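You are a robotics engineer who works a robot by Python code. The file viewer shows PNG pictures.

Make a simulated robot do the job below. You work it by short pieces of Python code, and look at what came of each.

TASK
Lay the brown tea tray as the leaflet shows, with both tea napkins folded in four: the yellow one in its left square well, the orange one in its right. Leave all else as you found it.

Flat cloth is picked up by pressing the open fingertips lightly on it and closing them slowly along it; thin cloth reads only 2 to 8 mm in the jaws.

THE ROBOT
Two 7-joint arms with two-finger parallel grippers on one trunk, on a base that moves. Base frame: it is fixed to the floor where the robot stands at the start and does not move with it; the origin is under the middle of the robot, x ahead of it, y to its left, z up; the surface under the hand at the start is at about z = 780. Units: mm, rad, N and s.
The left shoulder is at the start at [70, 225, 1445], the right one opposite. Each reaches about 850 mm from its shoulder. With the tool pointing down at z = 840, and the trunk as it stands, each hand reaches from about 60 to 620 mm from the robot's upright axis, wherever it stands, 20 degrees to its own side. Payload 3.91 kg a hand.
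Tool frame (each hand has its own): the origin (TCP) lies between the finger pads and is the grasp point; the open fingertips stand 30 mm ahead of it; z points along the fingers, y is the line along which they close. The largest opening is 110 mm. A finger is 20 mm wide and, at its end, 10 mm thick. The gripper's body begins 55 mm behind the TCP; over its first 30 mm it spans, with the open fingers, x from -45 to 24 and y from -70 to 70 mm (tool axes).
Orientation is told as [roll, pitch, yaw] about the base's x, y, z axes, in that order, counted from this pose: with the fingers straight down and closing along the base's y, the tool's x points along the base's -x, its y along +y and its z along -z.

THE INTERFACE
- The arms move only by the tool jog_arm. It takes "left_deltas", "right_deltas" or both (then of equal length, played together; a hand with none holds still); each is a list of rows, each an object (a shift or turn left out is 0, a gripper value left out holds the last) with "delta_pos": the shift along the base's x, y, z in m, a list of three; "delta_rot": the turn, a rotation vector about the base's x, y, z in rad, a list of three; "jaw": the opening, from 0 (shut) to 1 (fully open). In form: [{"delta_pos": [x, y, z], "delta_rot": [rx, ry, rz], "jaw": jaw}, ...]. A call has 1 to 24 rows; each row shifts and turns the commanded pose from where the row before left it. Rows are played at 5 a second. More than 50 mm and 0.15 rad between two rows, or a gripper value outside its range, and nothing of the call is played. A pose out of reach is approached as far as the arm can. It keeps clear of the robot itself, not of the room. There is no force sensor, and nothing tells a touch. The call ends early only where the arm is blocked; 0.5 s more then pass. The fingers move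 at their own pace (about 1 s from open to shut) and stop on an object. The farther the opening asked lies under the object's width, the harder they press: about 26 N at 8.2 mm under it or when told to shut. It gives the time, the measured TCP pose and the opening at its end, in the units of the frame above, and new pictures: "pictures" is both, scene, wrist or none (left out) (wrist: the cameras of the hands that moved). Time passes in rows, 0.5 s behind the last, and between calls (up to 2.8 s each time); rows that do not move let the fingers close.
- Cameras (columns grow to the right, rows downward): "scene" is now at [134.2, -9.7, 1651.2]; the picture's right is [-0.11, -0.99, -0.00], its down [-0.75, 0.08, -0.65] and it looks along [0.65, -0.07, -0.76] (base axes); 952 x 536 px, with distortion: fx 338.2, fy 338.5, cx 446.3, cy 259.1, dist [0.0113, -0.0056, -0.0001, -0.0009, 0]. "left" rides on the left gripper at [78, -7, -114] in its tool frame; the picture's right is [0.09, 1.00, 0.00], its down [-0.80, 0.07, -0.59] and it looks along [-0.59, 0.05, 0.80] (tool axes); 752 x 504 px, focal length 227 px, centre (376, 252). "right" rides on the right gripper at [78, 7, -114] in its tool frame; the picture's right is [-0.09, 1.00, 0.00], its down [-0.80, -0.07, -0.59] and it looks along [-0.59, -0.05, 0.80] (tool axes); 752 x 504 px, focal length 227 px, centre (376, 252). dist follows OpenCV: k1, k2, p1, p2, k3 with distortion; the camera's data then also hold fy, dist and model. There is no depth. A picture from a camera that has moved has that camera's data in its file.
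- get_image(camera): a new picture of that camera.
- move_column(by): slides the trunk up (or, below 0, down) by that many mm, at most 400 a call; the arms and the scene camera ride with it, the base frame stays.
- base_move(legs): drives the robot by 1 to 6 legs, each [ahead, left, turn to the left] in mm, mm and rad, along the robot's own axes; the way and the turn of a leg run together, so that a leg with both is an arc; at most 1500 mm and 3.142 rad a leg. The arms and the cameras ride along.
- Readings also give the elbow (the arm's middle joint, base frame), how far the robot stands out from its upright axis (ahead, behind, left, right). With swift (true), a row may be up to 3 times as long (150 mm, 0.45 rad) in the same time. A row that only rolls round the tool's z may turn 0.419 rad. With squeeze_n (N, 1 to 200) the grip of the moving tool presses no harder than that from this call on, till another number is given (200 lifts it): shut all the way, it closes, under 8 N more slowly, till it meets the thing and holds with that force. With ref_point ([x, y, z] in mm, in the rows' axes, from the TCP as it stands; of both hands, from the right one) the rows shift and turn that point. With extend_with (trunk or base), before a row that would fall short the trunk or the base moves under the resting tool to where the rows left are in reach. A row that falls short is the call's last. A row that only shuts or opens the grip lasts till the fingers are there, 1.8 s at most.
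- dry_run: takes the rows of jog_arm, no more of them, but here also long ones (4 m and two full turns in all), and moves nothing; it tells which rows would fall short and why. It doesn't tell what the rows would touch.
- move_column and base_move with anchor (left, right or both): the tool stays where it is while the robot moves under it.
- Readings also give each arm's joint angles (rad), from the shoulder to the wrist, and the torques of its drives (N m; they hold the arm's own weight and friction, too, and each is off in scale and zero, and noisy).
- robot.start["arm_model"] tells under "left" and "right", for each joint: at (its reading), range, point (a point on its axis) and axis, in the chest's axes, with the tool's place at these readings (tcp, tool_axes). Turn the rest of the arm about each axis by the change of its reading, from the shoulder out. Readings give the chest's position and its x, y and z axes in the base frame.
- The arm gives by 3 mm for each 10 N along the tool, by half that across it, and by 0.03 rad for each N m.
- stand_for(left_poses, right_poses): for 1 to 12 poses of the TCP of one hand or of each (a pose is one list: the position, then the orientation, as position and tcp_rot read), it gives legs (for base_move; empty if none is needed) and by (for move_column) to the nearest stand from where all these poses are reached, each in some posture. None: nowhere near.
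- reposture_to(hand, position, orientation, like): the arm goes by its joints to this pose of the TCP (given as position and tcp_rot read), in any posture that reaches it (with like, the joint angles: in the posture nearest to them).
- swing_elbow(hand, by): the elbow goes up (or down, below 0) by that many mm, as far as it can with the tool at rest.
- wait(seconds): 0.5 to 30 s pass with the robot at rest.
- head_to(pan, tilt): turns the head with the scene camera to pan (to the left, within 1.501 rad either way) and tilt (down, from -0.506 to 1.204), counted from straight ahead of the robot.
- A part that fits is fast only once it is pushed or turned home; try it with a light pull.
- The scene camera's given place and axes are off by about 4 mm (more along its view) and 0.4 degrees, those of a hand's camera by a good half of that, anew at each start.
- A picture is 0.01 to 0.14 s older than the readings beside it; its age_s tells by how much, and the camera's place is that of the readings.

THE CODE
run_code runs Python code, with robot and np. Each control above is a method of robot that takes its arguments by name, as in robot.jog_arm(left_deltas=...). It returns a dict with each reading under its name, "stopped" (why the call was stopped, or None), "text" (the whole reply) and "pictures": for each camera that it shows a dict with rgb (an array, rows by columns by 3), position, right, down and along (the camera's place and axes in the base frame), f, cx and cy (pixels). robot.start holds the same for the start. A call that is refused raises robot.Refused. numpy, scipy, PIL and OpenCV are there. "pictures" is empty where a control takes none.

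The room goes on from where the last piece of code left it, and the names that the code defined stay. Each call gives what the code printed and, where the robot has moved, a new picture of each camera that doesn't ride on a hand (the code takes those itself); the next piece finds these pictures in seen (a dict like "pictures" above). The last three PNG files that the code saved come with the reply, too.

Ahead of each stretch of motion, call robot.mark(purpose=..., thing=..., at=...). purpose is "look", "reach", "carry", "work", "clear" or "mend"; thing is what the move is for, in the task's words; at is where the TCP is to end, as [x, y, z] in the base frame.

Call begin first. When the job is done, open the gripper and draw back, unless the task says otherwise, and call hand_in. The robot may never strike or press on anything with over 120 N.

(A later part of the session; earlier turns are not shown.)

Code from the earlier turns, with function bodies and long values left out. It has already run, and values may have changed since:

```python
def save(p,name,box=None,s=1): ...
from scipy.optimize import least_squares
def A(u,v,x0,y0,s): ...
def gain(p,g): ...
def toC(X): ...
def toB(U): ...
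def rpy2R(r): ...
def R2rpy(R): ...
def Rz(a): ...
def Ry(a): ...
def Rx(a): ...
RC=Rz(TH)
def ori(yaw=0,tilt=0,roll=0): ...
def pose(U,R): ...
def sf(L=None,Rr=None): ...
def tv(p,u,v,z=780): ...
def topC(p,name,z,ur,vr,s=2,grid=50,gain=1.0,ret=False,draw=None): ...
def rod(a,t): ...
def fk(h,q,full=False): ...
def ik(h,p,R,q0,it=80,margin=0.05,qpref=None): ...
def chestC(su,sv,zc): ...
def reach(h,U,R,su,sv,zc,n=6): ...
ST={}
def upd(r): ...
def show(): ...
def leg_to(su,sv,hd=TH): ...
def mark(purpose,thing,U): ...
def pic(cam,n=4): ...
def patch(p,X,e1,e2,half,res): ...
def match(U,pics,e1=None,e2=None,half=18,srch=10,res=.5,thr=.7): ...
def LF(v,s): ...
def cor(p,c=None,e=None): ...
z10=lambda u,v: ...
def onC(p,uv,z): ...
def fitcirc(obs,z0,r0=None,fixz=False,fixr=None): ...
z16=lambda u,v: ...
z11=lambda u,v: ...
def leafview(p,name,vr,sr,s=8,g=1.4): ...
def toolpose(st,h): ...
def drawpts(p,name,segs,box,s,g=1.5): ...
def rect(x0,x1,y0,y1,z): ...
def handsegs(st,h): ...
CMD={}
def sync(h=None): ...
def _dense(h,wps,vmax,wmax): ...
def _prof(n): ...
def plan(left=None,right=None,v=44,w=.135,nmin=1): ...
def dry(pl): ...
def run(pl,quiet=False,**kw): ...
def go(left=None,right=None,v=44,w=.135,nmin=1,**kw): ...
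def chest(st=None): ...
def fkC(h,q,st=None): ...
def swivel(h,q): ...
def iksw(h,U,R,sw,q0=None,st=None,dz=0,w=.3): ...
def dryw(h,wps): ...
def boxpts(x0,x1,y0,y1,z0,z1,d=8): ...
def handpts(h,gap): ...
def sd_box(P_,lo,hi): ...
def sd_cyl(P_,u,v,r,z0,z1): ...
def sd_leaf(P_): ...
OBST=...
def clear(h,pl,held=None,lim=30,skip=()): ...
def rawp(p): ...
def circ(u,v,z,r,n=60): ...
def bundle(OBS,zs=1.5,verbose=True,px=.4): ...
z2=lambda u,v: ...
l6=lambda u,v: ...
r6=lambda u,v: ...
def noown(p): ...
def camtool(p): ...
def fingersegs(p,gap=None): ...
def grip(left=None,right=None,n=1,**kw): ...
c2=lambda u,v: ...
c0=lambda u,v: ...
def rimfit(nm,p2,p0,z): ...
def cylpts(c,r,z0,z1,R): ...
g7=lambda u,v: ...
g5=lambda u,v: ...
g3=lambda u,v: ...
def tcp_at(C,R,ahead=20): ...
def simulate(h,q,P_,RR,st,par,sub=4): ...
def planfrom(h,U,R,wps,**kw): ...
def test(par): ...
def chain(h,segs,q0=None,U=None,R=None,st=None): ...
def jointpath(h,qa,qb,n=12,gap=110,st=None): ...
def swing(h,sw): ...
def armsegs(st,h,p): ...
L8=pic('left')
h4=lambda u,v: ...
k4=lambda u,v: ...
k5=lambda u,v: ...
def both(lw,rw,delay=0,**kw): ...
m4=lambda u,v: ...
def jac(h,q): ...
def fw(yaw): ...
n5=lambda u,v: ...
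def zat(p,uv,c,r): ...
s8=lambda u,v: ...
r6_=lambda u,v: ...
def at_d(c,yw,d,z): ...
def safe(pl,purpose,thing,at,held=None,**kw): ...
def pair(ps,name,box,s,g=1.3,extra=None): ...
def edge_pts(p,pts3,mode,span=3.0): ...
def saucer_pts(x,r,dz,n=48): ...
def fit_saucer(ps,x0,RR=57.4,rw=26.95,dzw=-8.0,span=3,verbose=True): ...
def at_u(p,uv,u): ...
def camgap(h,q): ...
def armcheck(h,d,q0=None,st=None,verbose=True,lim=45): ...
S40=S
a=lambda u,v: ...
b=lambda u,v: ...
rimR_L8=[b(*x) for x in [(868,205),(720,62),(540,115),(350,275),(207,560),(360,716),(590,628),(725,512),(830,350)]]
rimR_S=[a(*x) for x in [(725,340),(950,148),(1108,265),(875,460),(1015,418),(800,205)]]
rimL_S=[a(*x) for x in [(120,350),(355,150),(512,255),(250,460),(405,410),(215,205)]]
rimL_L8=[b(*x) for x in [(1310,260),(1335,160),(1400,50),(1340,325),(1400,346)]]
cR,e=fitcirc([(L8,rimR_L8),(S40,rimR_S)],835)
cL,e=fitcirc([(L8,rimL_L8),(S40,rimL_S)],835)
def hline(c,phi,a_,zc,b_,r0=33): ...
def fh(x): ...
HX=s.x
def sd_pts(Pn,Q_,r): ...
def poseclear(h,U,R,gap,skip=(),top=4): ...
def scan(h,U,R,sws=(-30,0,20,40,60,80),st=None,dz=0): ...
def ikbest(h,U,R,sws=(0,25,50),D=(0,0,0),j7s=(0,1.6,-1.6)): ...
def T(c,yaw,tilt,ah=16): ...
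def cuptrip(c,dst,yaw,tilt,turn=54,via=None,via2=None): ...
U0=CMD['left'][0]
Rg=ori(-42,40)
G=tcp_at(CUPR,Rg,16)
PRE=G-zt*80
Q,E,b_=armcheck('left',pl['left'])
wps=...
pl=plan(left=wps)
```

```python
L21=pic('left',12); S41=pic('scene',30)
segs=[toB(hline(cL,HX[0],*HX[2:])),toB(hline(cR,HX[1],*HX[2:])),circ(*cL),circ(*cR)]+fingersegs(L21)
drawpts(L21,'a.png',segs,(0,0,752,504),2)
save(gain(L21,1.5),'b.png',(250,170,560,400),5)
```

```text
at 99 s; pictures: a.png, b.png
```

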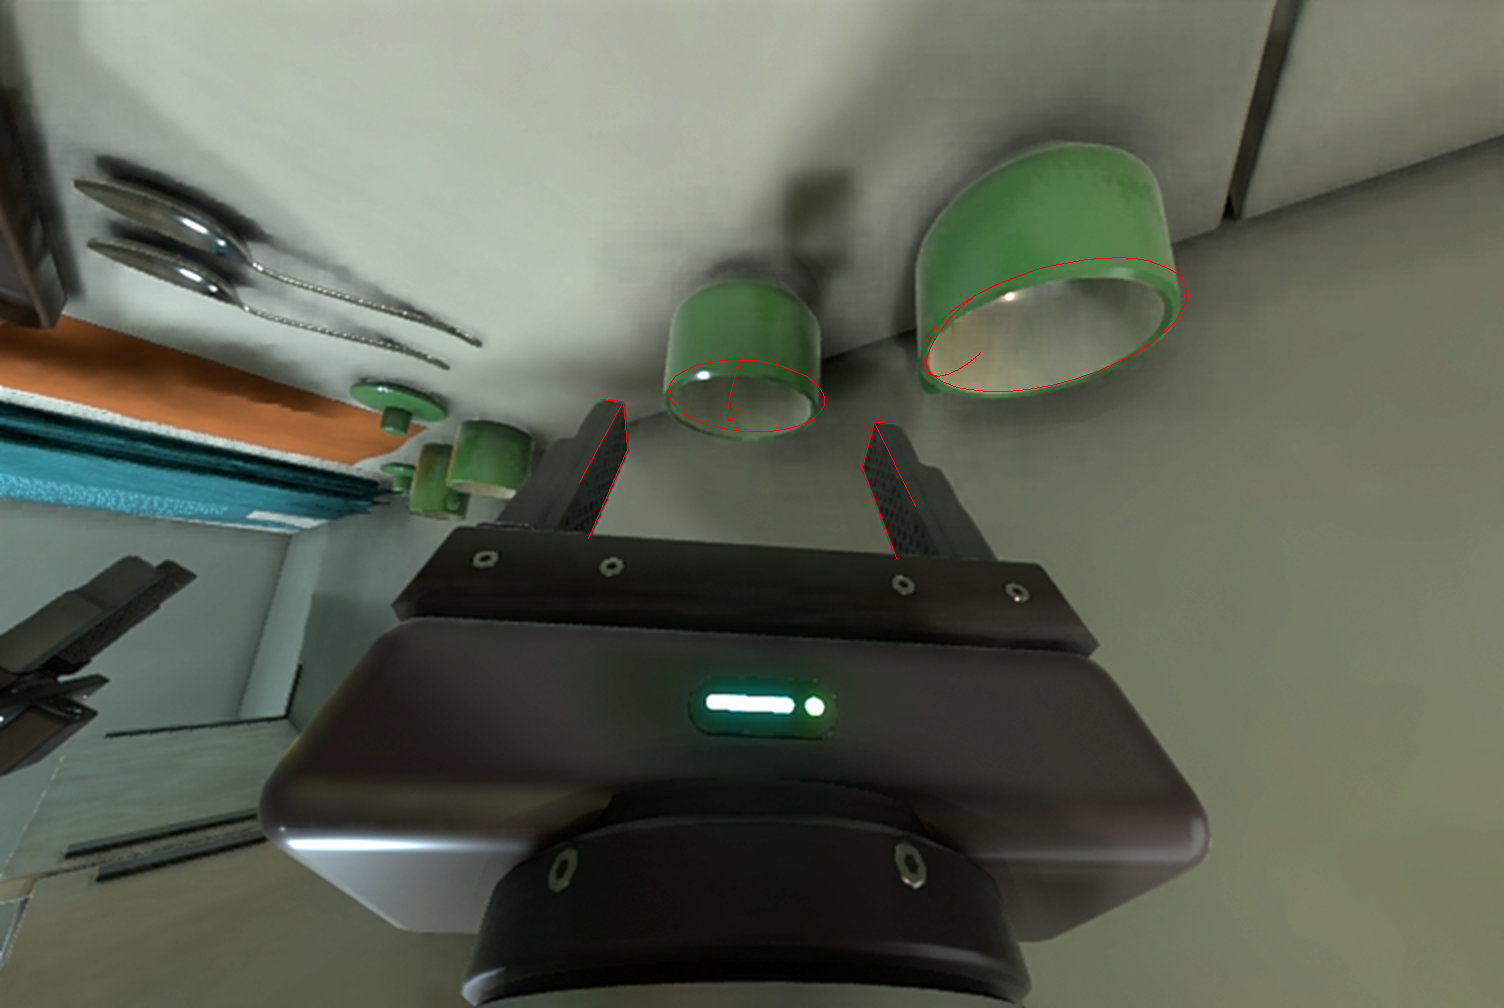

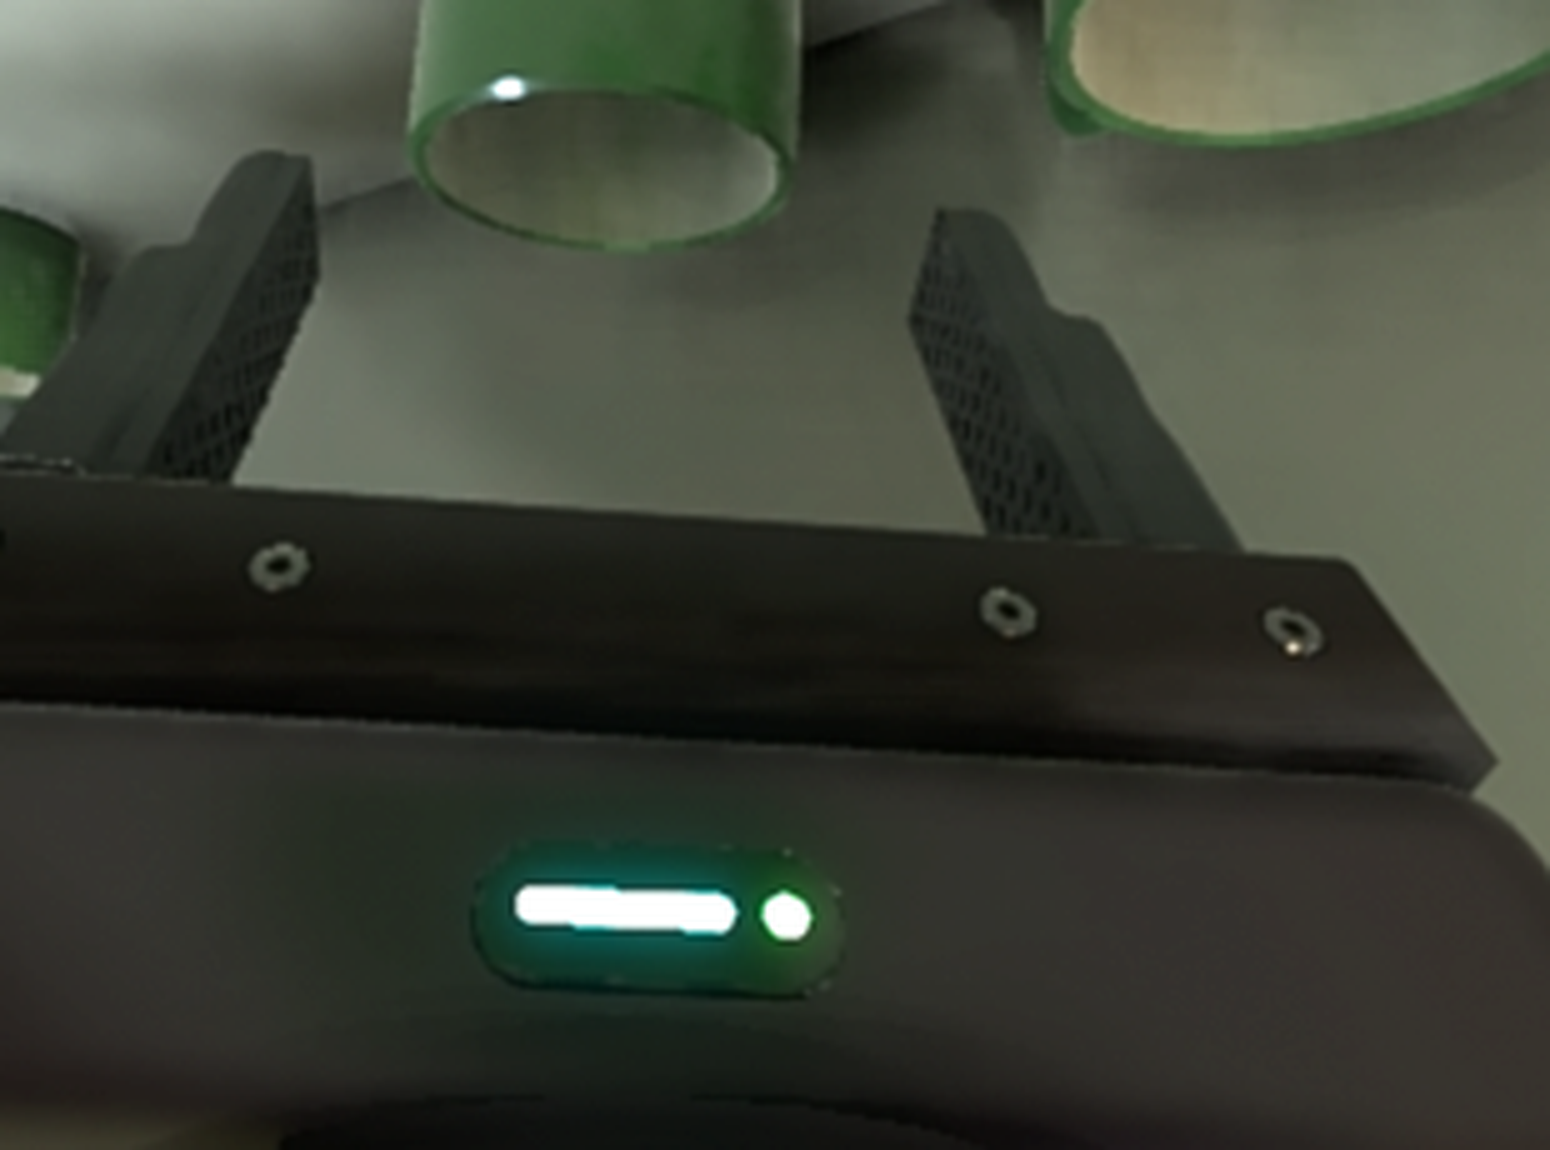

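```python
c5=lambda u,v:A(u,v,250,170,5); c2=lambda u,v:A(u,v,0,0,2)
rR21=[c5(*x) for x in [(408,150),(470,218),(630,253),(750,218),(797,160),(620,74),(510,82)]]
rL21=[c2(*x) for x in [(918,365),(985,398),(1100,378),(1183,298),(1125,268),(1020,278)]]
cR,e=fitcirc([(L8,rimR_L8),(S40,rimR_S),(L21,rR21)],835); print(cR,e, fitcirc([(L21,rR21)],cR[2],fixz=True))
cL,e=fitcirc([(L8,rimL_L8),(S40,rimL_S),(L21,rL21)],835); print(cL,e, fitcirc([(L21,rL21)],cR[2],fixz=True))
print('wall',onC(L21,np.array([c2(*x) for x in [(640,420),(850,348),(1200,232),(1500,137)]]),780).round(1))
print('tool',toC(camtool(L21)[0]).round(1),CMD['left'][0].round(1))
s=least_squares(fh,[-60,-65,24,815,12],loss='soft_l1'); print(s.x.round(1),np.round(s.fun,1)); HX=s.x
```

```text
[833.  403.  836.3  35.9] 1.18 (array([834.1, 403.2, 836.3,  36.5]), 1.43)
[846.8 519.2 836.2  36.7] 0.95 (array([847.4, 519.7, 836.3,  36.8]), 0.64)
wall [[896.1 239.8 780. ]
 [894.  428.8 780. ]
 [894.8 570.8 780. ]
 [897.2 634.1 780. ]]
tool [789.7 447.4 888.9] [789.1 445.6 889.5]
[-52.4 -48.3  25.4 811.3  13.9] [0.4 0.4 0.8 0.3 0.5 1.9 0.6 1.5 2.6 0.1 1.2 1.  0.5 0.1 0.3 0.2 1.1 0.3
 0.4 0.4 0.2 0.1 1.1 1.1 0.2 0.2 0.3]
at 99 s; pictures: none, as the robot has not moved
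```

```python
CUPR=np.array([833.7,403.0,817.]); CUPL=np.array([847.2,519.4,817.]); SAR=np.array([541.5,152,826.5]); SAL=np.array([544,498,826.5])
OBST['cupL']=lambda P_:sd_cyl(P_,847.2,519.4,36.2,780,836); OBST['cupR']=lambda P_:sd_cyl(P_,833.7,403,36.2,780,836)
G=tcp_at(CUPR,Rg,16); R2=ori(9,40); P=tcp_at(SAR,R2,16)
heldR=cylpts(CUPR-G,36,780-G[2],836-G[2],Rg)
carry=[(G+[-8,0,22],Rg,0),([775,340,905],ori(-34,40),0),([700,230,925],ori(-18,40),0),([600,165,900],ori(2,40),0),(P+[0,0,24],R2,0)]
d=planfrom('left',G,Rg,carry); clear('left',{'left':d},heldR,skip=('cupR','hR'))
for sw in (None,50,25):
    print('== swing',sw)
    q0=ST['left_joint angles'] if sw is None else iksw('left',PRE,Rg,sw,[.5,.2,0,.8,-.7,-.7,0])[0]
    q=chain('left',[[(G,Rg,88)],carry,[(P,R2,0)]],q0)
```

```text
left clearances [(('held', 'counter'), (0.0, 0.0)), (('finger', 'wall'), (1.4, 0.0)), (('finger', 'cupL'), (7.7, 0.0)), (('finger', 'hL'), (13.9, 0.0)), (('held', 'saucerR'), (14.0, 13.0)), (('cam', 'pot'), (17.9, 5.4)), (('finger', 'counter'), (19.8, 0.0)), (('body', 'cupL'), (20.0, 0.0)), (('held', 'wall'), (21.3, 0.0)), (('held', 'tray'), (29.5, 13.0))]
== swing None
left maxerr 0.0 margins [1.68 1.   0.59 0.91 1.22 1.78 1.62] maxstep 0.20 swivel [114, 115, 116] end [ 1.15  0.6  -1.96  0.95 -0.18  0.22  1.38] [(('fore', 'shelf'), (28, 0)), (('j5', 'shelf'), (37, 0))]
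   camgap [95, 94, 94]
left maxerr 0.0 margins [1.69 0.61 0.61 0.75 0.67 0.43 0.51] maxstep 0.20 swivel [116, 115, 113, 109, 105, 102, 98, 93, 87, 77, 66, 60, 57, 56] end [ 0.7   0.2  -1.67  1.68 -0.7  -1.58  2.49] [(('fore', 'shelf'), (25, 4)), (('j5', 'shelf'), (28, 4))]
   camgap [94, 94, 95, 94, 93, 92, 92, 94, 96, 98, 97, 94, 93, 93]
left maxerr 0.0 margins [1.85 0.57 0.81 0.84 0.76 0.43 0.46] maxstep 0.09 swivel [56, 61] end [ 0.74  0.17 -1.76  1.6  -0.67 -1.51  2.54] []
   camgap [93, 97]
== swing 50
left maxerr 0.0 margins [1.59 0.8  2.13 0.76 0.51 1.65 2.52] maxstep 0.22 swivel [50, 49, 50] end [ 0.6   0.4  -0.44  0.8  -0.8  -0.28  0.28] []
   camgap [66, 66, 69]
left maxerr 0.0 margins [1.37 0.56 0.56 0.72 0.5  0.43 1.84] maxstep 0.34 swivel [50, 49, 46, 42, 38, 34, 31, 30, 34, 40, 48, 54, 56, 57] end [ 0.72  0.16 -2.01  1.64  0.97 -1.58  1.16] []
   camgap [69, 67, 63, 57, 52, 45, 39, 32, 27, 23, 22, 26, 30, 32]
left maxerr 0.0 margins [1.8  0.56 0.56 0.88 0.5  0.43 1.84] maxstep 0.08 swivel [57, 53] end [ 0.65  0.15 -1.97  1.56  0.94 -1.5   1.16] []
   camgap [32, 34]
== swing 25
left maxerr 0.0 margins [1.53 0.64 2.47 0.75 0.4  1.36 2.81] maxstep 0.21 swivel [25, 25, 26] end [ 0.53  0.24 -0.04  0.79 -0.82 -0.54 -0.04] []
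   camgap [47, 50, 54]
left maxerr 0.1 margins [1.23 0.47 0.53 0.73 0.02 0.44 2.28] maxstep 0.38 swivel [26, 25, 22, 18, 14, 12, 12, 15, 21, 28, 36, 43, 51, 55] end [ 0.67  0.07 -2.03  1.53  1.43 -1.57  0.73] []
   camgap [54, 52, 47, 41, 36, 32, 29, 26, 23, 20, 14, 8, 2, 4]
left maxerr 0.0 margins [1.7  0.47 0.53 0.98 0.04 0.44 2.23] maxstep 0.15 swivel [55, 46] end [ 0.55  0.1  -1.91  1.48  1.29 -1.43  0.77] []
   camgap [4, 12]
at 99 s; pictures: none, as the robot has not moved
```

```python
off=np.array([0.4,1.6,-.4])  # present tool error
G=tcp_at(CUPR,Rg,16)-off*.6
pl=plan(left=[(G,Rg,86)],v=30)
safe(pl,'reach','right cup',G)
L22=pic('left',6)
drawpts(L22,'a.png',[circ(833.7,403,836,36)]+fingersegs(L22),(200,120,600,400),3.5)
```

```text
left clearances [(('finger', 'cupR'), (5.9, 4.0)), (('finger', 'wall'), (9.7, 4.0)), (('finger', 'cupL'), (14.8, 2.6)), (('finger', 'counter'), (20.1, 4.0)), (('body', 'cupL'), (20.2, 4.0)), (('finger', 'hL'), (26.6, 4.0))]
left maxerr 0.0 margins [1.68 1.   0.59 0.92 1.22 1.79 1.62] maxstep 0.13 swivel [114, 114, 115, 115, 115] end [ 1.15  0.6  -1.96  0.95 -0.18  0.22  1.38] [(('fore', 'shelf'), (28, 0)), (('j5', 'shelf'), (37, 0))]
   camgap [95, 95, 94, 94, 94]
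4 rows; every row is in reach
err {'left': (array([-0.5, -1.1,  0.2]), array([ 0.03, -0.1 , -0.1 ]))}
left C [825.3 407.8 829.7] z [ 0.478 -0.431 -0.765] y [0.67  0.742 0.002] gap 85.6 q [ 1.14  0.62 -1.93  0.97 -0.19  0.21  1.35] elb [ 479.  581. 1217.]
right C [ 6.666e+02 -5.000e-01  9.457e+02] z [ 0.511  0.185 -0.84 ] y [-0.338  0.941  0.002] gap 35.8 q [-0.    0.48 -0.1   1.95 -1.05 -0.96  1.06] elb [ 266. -167. 1066.]
base [175.7 195.3   0. ] -0.1 chest z 1329.8 t 100.9 stopped None
at 101 s; pictures: scene, a.png
```

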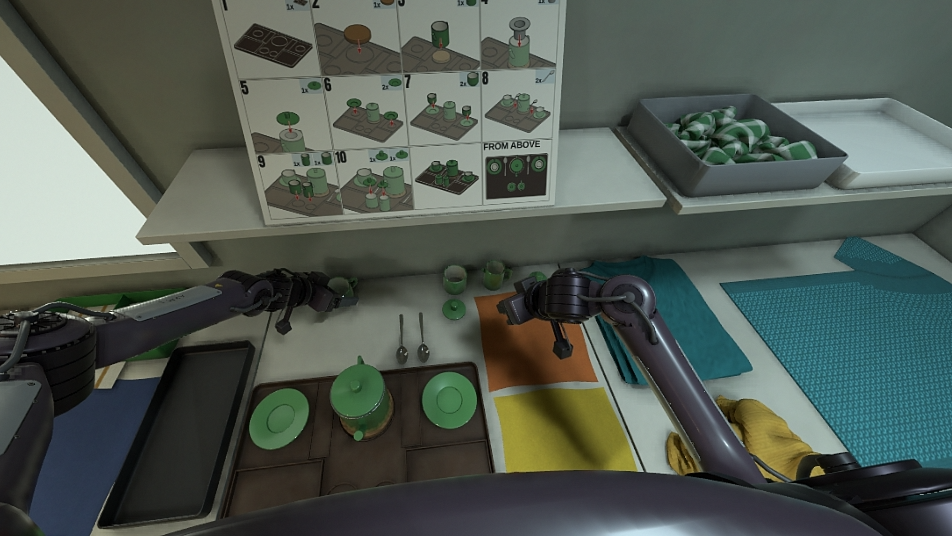

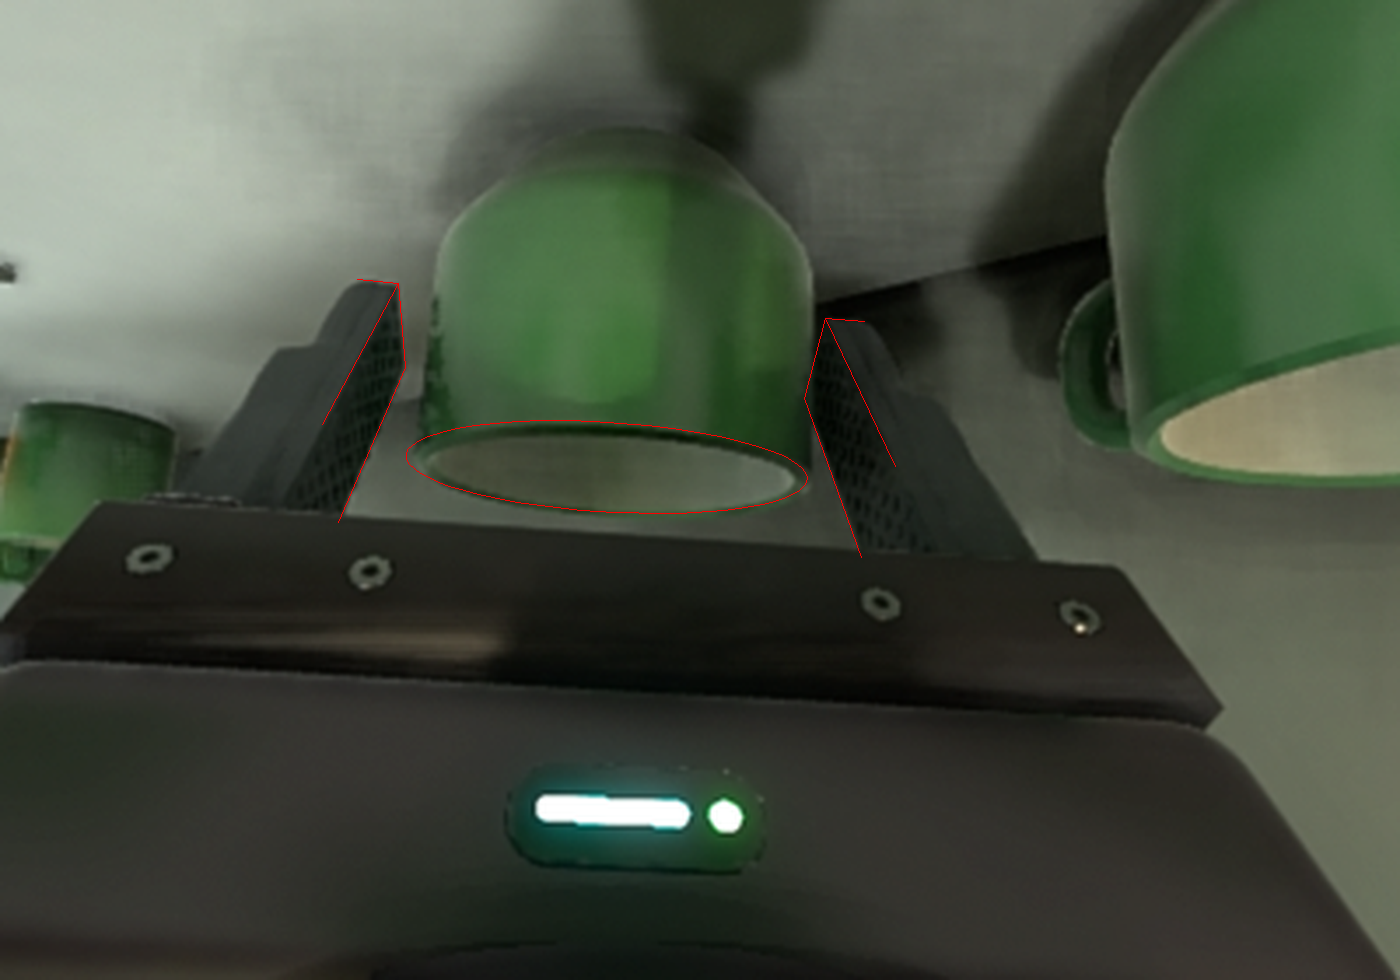

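```python
grip(left=55,squeeze_n=200); show()
L23=pic('left',6)
drawpts(L23,'a.png',[circ(833.7,403,836,36)]+fingersegs(L23),(200,120,600,400),3.5)
carry=[(G+[-8,0,22],Rg,55),([785,335,908],ori(-34,40),55),([705,225,925],ori(-18,40),55),([600,165,900],ori(2,40),55),(P+[0,0,24],R2,55)]
pl=plan(left=carry,v=38); clear('left',pl,heldR,skip=('cupR','hR')); armcheck('left',pl['left']); dry(pl)
```

```text
gaps 70.7 35.8 None
left C [825.7 408.  829.7] z [ 0.477 -0.432 -0.765] y [0.671 0.741 0.   ] gap 70.7 q [ 1.14  0.62 -1.93  0.97 -0.19  0.21  1.35] elb [ 479.  581. 1217.]
right C [ 6.667e+02 -5.000e-01  9.457e+02] z [ 0.511  0.185 -0.84 ] y [-0.338  0.941  0.002] gap 35.8 q [-0.    0.48 -0.1   1.95 -1.05 -0.96  1.06] elb [ 266. -167. 1066.]
base [175.7 195.3   0. ] -0.1 chest z 1329.8 t 101.6 stopped None
left clearances [(('held', 'counter'), (0.2, 0.0)), (('held', 'saucerR'), (14.0, 15.0)), (('finger', 'wall'), (20.1, 0.0)), (('finger', 'counter'), (20.1, 0.0)), (('body', 'cupL'), (20.2, 0.0)), (('cam', 'pot'), (21.0, 6.7)), (('held', 'wall'), (21.5, 0.0)), (('finger', 'cupL'), (27.3, 0.0)), (('held', 'tray'), (29.5, 15.0))]
left maxerr 0.0 margins [1.7  0.61 0.63 0.76 0.7  0.43 0.53] maxstep 0.17 swivel [114, 112, 106, 100, 93, 81, 63, 57] end [ 0.7   0.21 -1.67  1.68 -0.68 -1.58  2.47] [(('fore', 'shelf'), (17, 4)), (('j5', 'shelf'), (21, 5)), (('fore', 'leaflet'), (42, 6))]
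   camgap [94, 94, 95, 94, 93, 92, 92, 92, 94, 95, 97, 97, 95, 93, 92, 92]
15 rows; every row is in reach
at 102 s; pictures: scene, a.png
```

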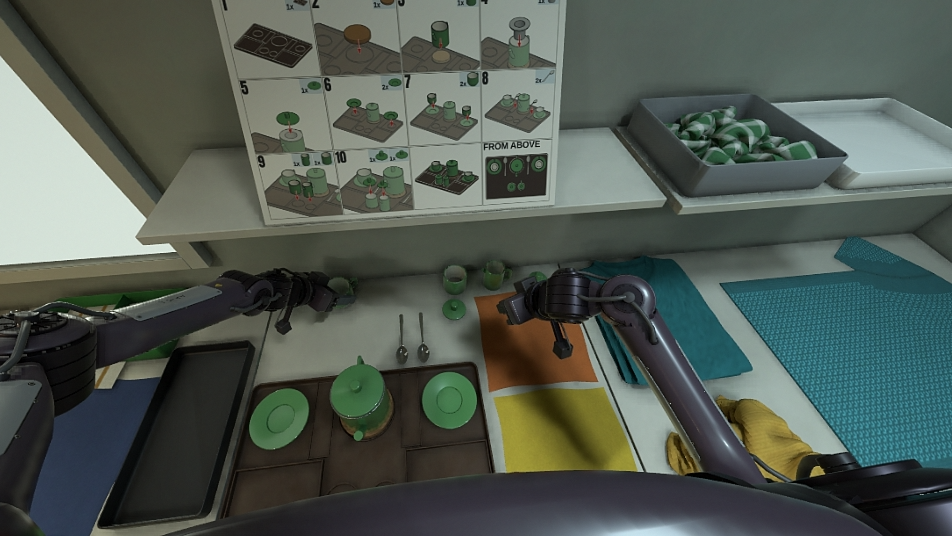

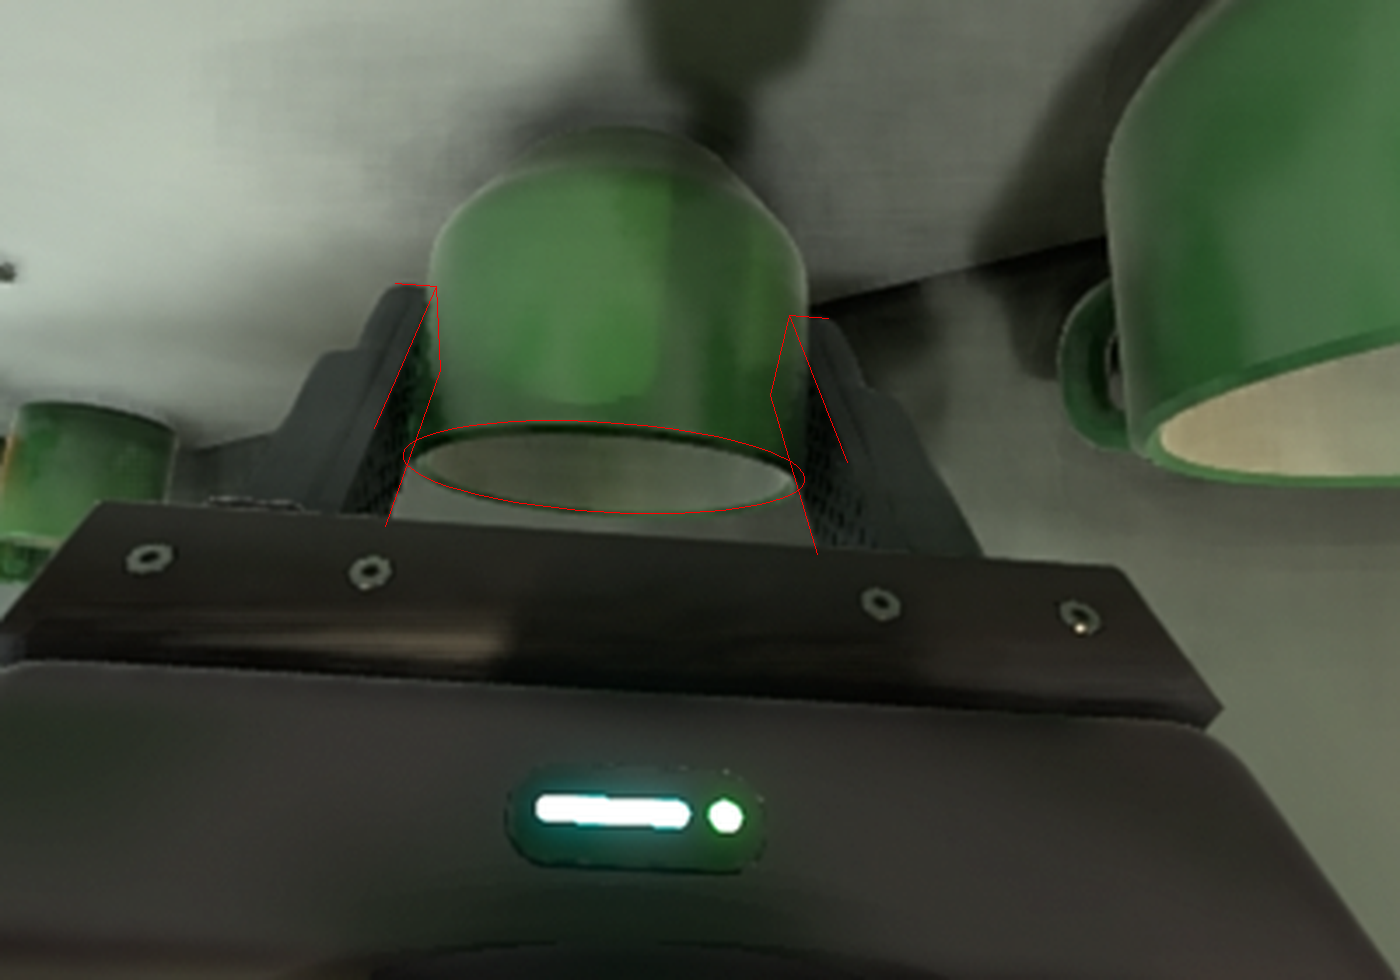

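```python
for k in ('cupR','hR'): OBST.pop(k,None)
carry=[(G+[-8,0,22],Rg,55),([780,335,902],ori(-34,40),55),([705,222,922],ori(-18,40),55),([600,163,898],ori(2,40),55),(P+[0,0,24],R2,55)]
pl=plan(left=carry,v=38); safe(pl,'carry','right cup',P,held=heldR)
L24=pic('left',8); S42=pic('scene',20)
t,Rt=camtool(L24); cc=toC(t)+(RC.T@Rt)@((RC.T@camtool(L23)[1]).T@(np.array([833.7,403,836])-toC(camtool(L23)[0]))); print('cup rim centre now',cc)
drawpts(L24,'a.png',[circ(*cc,36),circ(541.5,152,799,57.3),circ(541.5,152,791.5,26)],(200,80,600,360),3.5)
drawpts(S42,'b.png',[circ(*cc,36),circ(541.5,152,799,57.3),toB(hline(cc,0,25,cc[2]-24,14))],(390,330,510,440),9)
```

```text
left clearances [(('held', 'counter'), (0.2, 0.0)), (('held', 'saucerR'), (14.0, 15.0)), (('cam', 'pot'), (16.2, 6.4)), (('finger', 'wall'), (20.1, 0.0)), (('finger', 'counter'), (20.1, 0.0)), (('body', 'cupL'), (20.2, 0.0)), (('held', 'wall'), (21.5, 0.0)), (('finger', 'cupL'), (27.3, 0.0)), (('held', 'tray'), (29.5, 15.0))]
left maxerr 0.0 margins [1.71 0.61 0.63 0.77 0.73 0.43 0.55] maxstep 0.17 swivel [114, 112, 106, 99, 92, 80, 63, 57] end [ 0.7   0.21 -1.68  1.68 -0.65 -1.58  2.45] [(('fore', 'shelf'), (23, 4)), (('j5', 'shelf'), (28, 5))]
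   camgap [94, 94, 95, 94, 93, 92, 92, 92, 93, 95, 96, 97, 94, 92, 92, 92]
15 rows; every row is in reach
err {'left': (array([-2.5,  0.1,  0.7]), array([ 0.21, -0.19, -0.21]))}
left C [528.9 150.5 863.5] z [ 0.638  0.101 -0.764] y [-0.153  0.988  0.003] gap 70.7 q [ 0.7   0.23 -1.69  1.71 -0.62 -1.59  2.43] elb [ 439.  466. 1102.]
right C [665.6  -1.4 945.8] z [ 0.511  0.187 -0.839] y [-0.338  0.941  0.004] gap 35.8 q [ 0.    0.48 -0.1   1.95 -1.05 -0.96  1.06] elb [ 264. -168. 1063.]
base [175.7 195.3   0. ] -0.1 chest z 1329.6 t 105.1 stopped None
cup rim centre now [538.85617721 152.56613491 872.2695197 ]
at 105 s; pictures: scene, a.png, b.png
```

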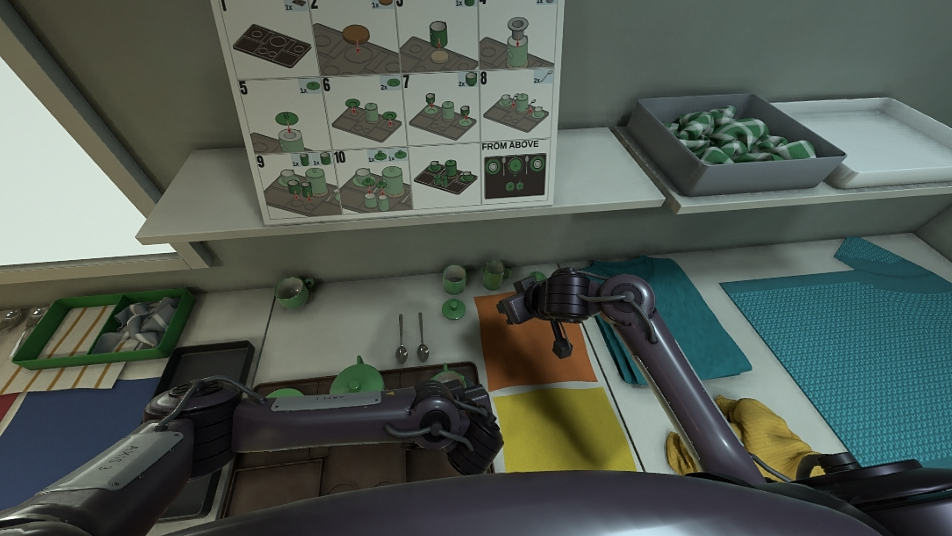

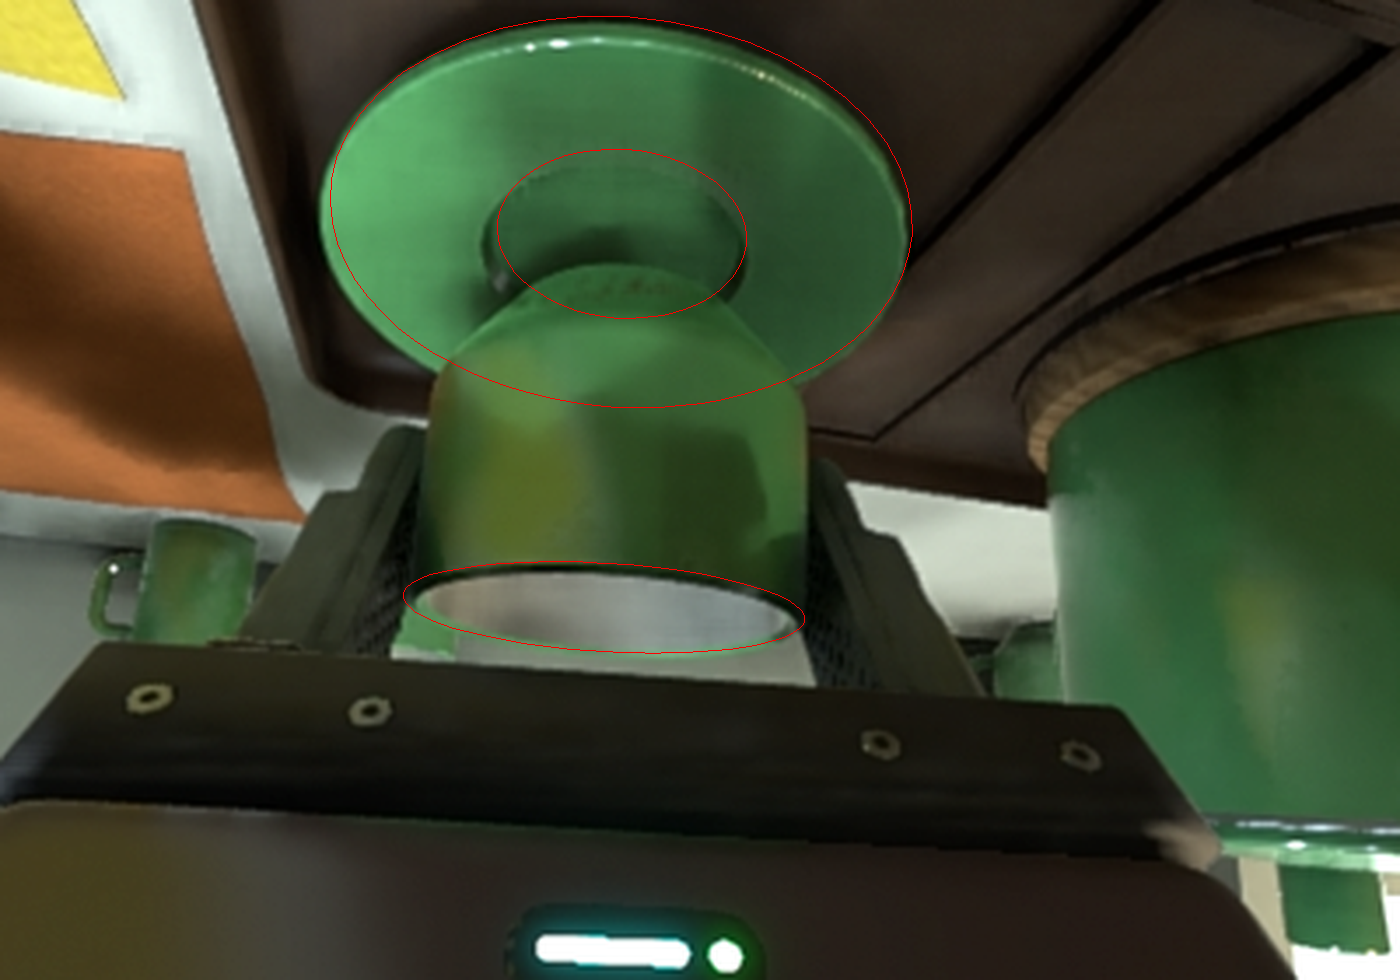

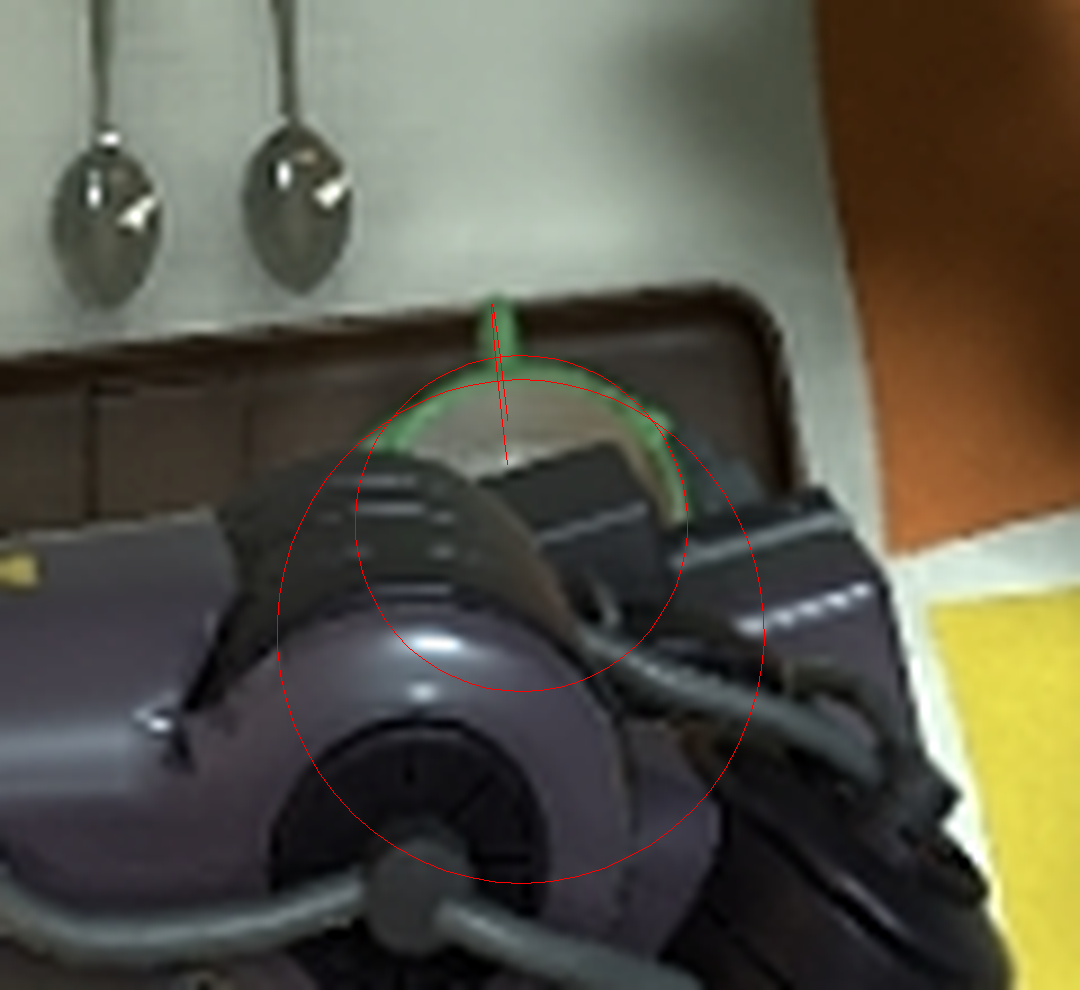

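```python
c35=lambda u,v:A(u,v,200,80,3.5)
rim=[c35(*x) for x in [(320,210),(590,23),(909,235),(400,85),(800,82),(370,325),(860,340)]]
print(fitcirc([(L24,rim)],798,fixr=57.3)); print(fitcirc([(L24,rim)],798,fixz=True))
well=[c35(*x) for x in [(482,240),(748,265),(500,297),(735,295),(610,160)]]
print(fitcirc([(L24,well)],791.5,fixz=True))
print('cup',cc,'tool',toC(camtool(L24)[0]),CMD['left'][0])
# cup foot
foot=[c35(*x) for x in [(615,262),(545,278),(690,287)]]
print(fitcirc([(L24,foot)],cc[2]-56,fixz=True,fixr=22), np.linalg.norm(onC(L24,np.array(foot),cc[2]-56)[:,:2]-cc[:2],axis=1))
```

```text
(array([540.4, 150.3, 802.8,  57.3]), 0.55)
(array([547.3, 151.5, 798. ,  60. ]), 0.58)
(array([548. , 151.6, 791.5,  29.3]), 0.46)
cup [538.85617721 152.56613491 872.2695197 ] tool [530.55912266 151.4570455  864.3485302 ] [531.34201876 150.39113383 862.75671109]
(array([536.3, 150.9, 816.3,  22. ]), 0.48) [25.74701723 24.47108097 23.34647029]
at 105 s; pictures: none, as the robot has not moved
```

```python
H=CMD['left'][0].copy(); Pn=np.array([H[0]+3.3,H[1]-.8,838.0])
pl=plan(left=[(Pn+[0,0,12],R2,55),(Pn,R2,55)],v=10,nmin=3); safe(pl,'carry','right cup',Pn,held=heldR)
L25=pic('left',8)
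drawpts(L25,'a.png',[],(200,80,600,360),3.5); print(toC(camtool(L25)[0]))
```

```text
left clearances [(('held', 'saucerR'), (-4.2, 2.9)), (('held', 'tray'), (4.7, 4.0)), (('held', 'counter'), (8.7, 4.0)), (('finger', 'saucerR'), (9.1, 4.0)), (('finger', 'tray'), (24.6, 4.0)), (('finger', 'counter'), (28.6, 4.0))]
left maxerr 0.0 margins [1.85 0.59 0.8  0.8  0.85 0.42 0.53] maxstep 0.03 swivel [56, 57, 59, 61, 61] end [ 0.75  0.19 -1.77  1.61 -0.58 -1.51  2.47] []
   camgap [90, 92, 93, 94, 95]
4 rows; every row is in reach
err {'left': (array([-0.4, -0. ,  4.4]), array([ 0.17, -0.2 ,  0.5 ]))}
left C [534.2 149.6 842.4] z [ 0.637  0.108 -0.764] y [-0.165  0.986  0.002] gap 70.7 q [ 0.74  0.19 -1.76  1.63 -0.57 -1.53  2.46] elb [ 448.  458. 1108.]
right C [665.1  -1.1 946.2] z [ 0.509  0.189 -0.84 ] y [-0.341  0.94   0.005] gap 35.8 q [ 0.    0.48 -0.1   1.95 -1.05 -0.96  1.05] elb [ 264. -168. 1063.]
base [175.7 195.3   0. ] -0.1 chest z 1329.8 t 106.2 stopped None
[533.47174805 151.80969645 841.50599543]
at 106 s; pictures: scene, a.png
```

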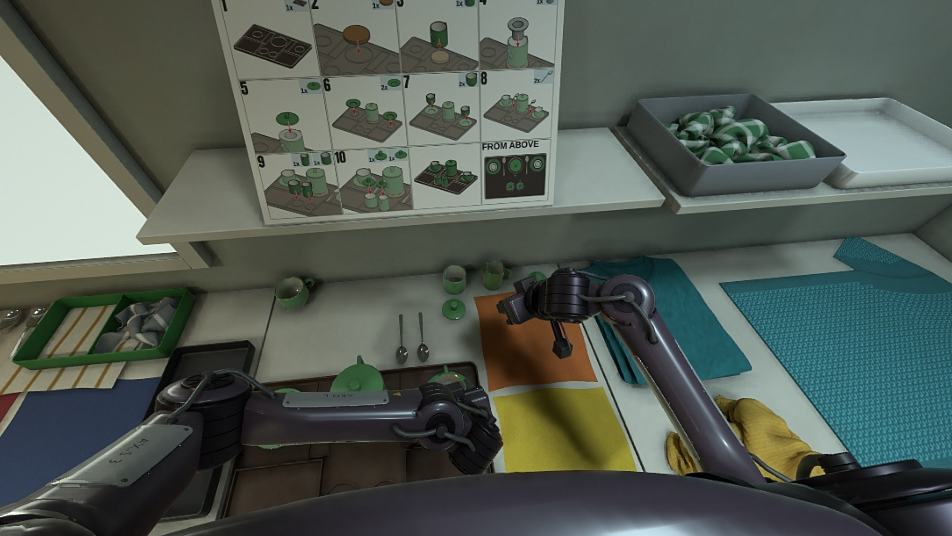

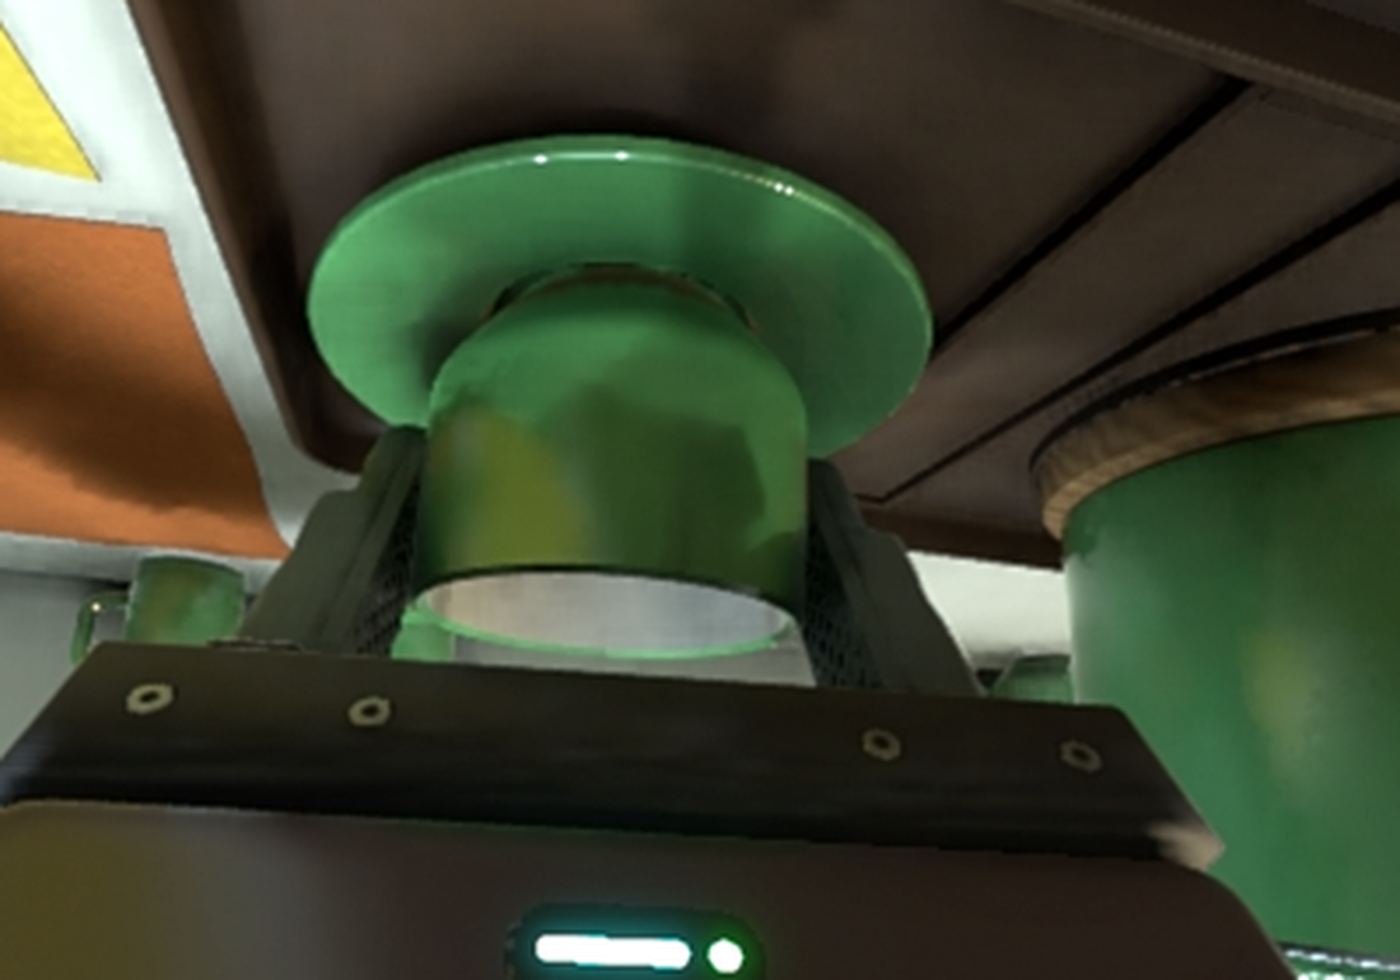

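```python
rim25=[c35(*x) for x in [(307,300),(600,134),(933,335),(400,181),(820,195),(350,393),(870,433)]]
for z in (798,800,802): print(fitcirc([(L25,rim25)],z,fixz=True))
t,Rt=camtool(L25); cc=toC(t)+(RC.T@Rt)@((RC.T@camtool(L23)[1]).T@(np.array([833.7,403,836])-toC(camtool(L23)[0]))); print(cc)
save(gain(L25,1.8),'a.png',(325,140,430,190),13)
```

```text
(array([546.2, 153.6, 798. ,  60.4]), 0.55)
(array([542.7, 152.9, 800. ,  58.9]), 0.53)
(array([539.2, 152.2, 802. ,  57.5]), 0.52)
[541.74138897 153.00181618 849.44357426]
at 106 s; pictures: a.png
```

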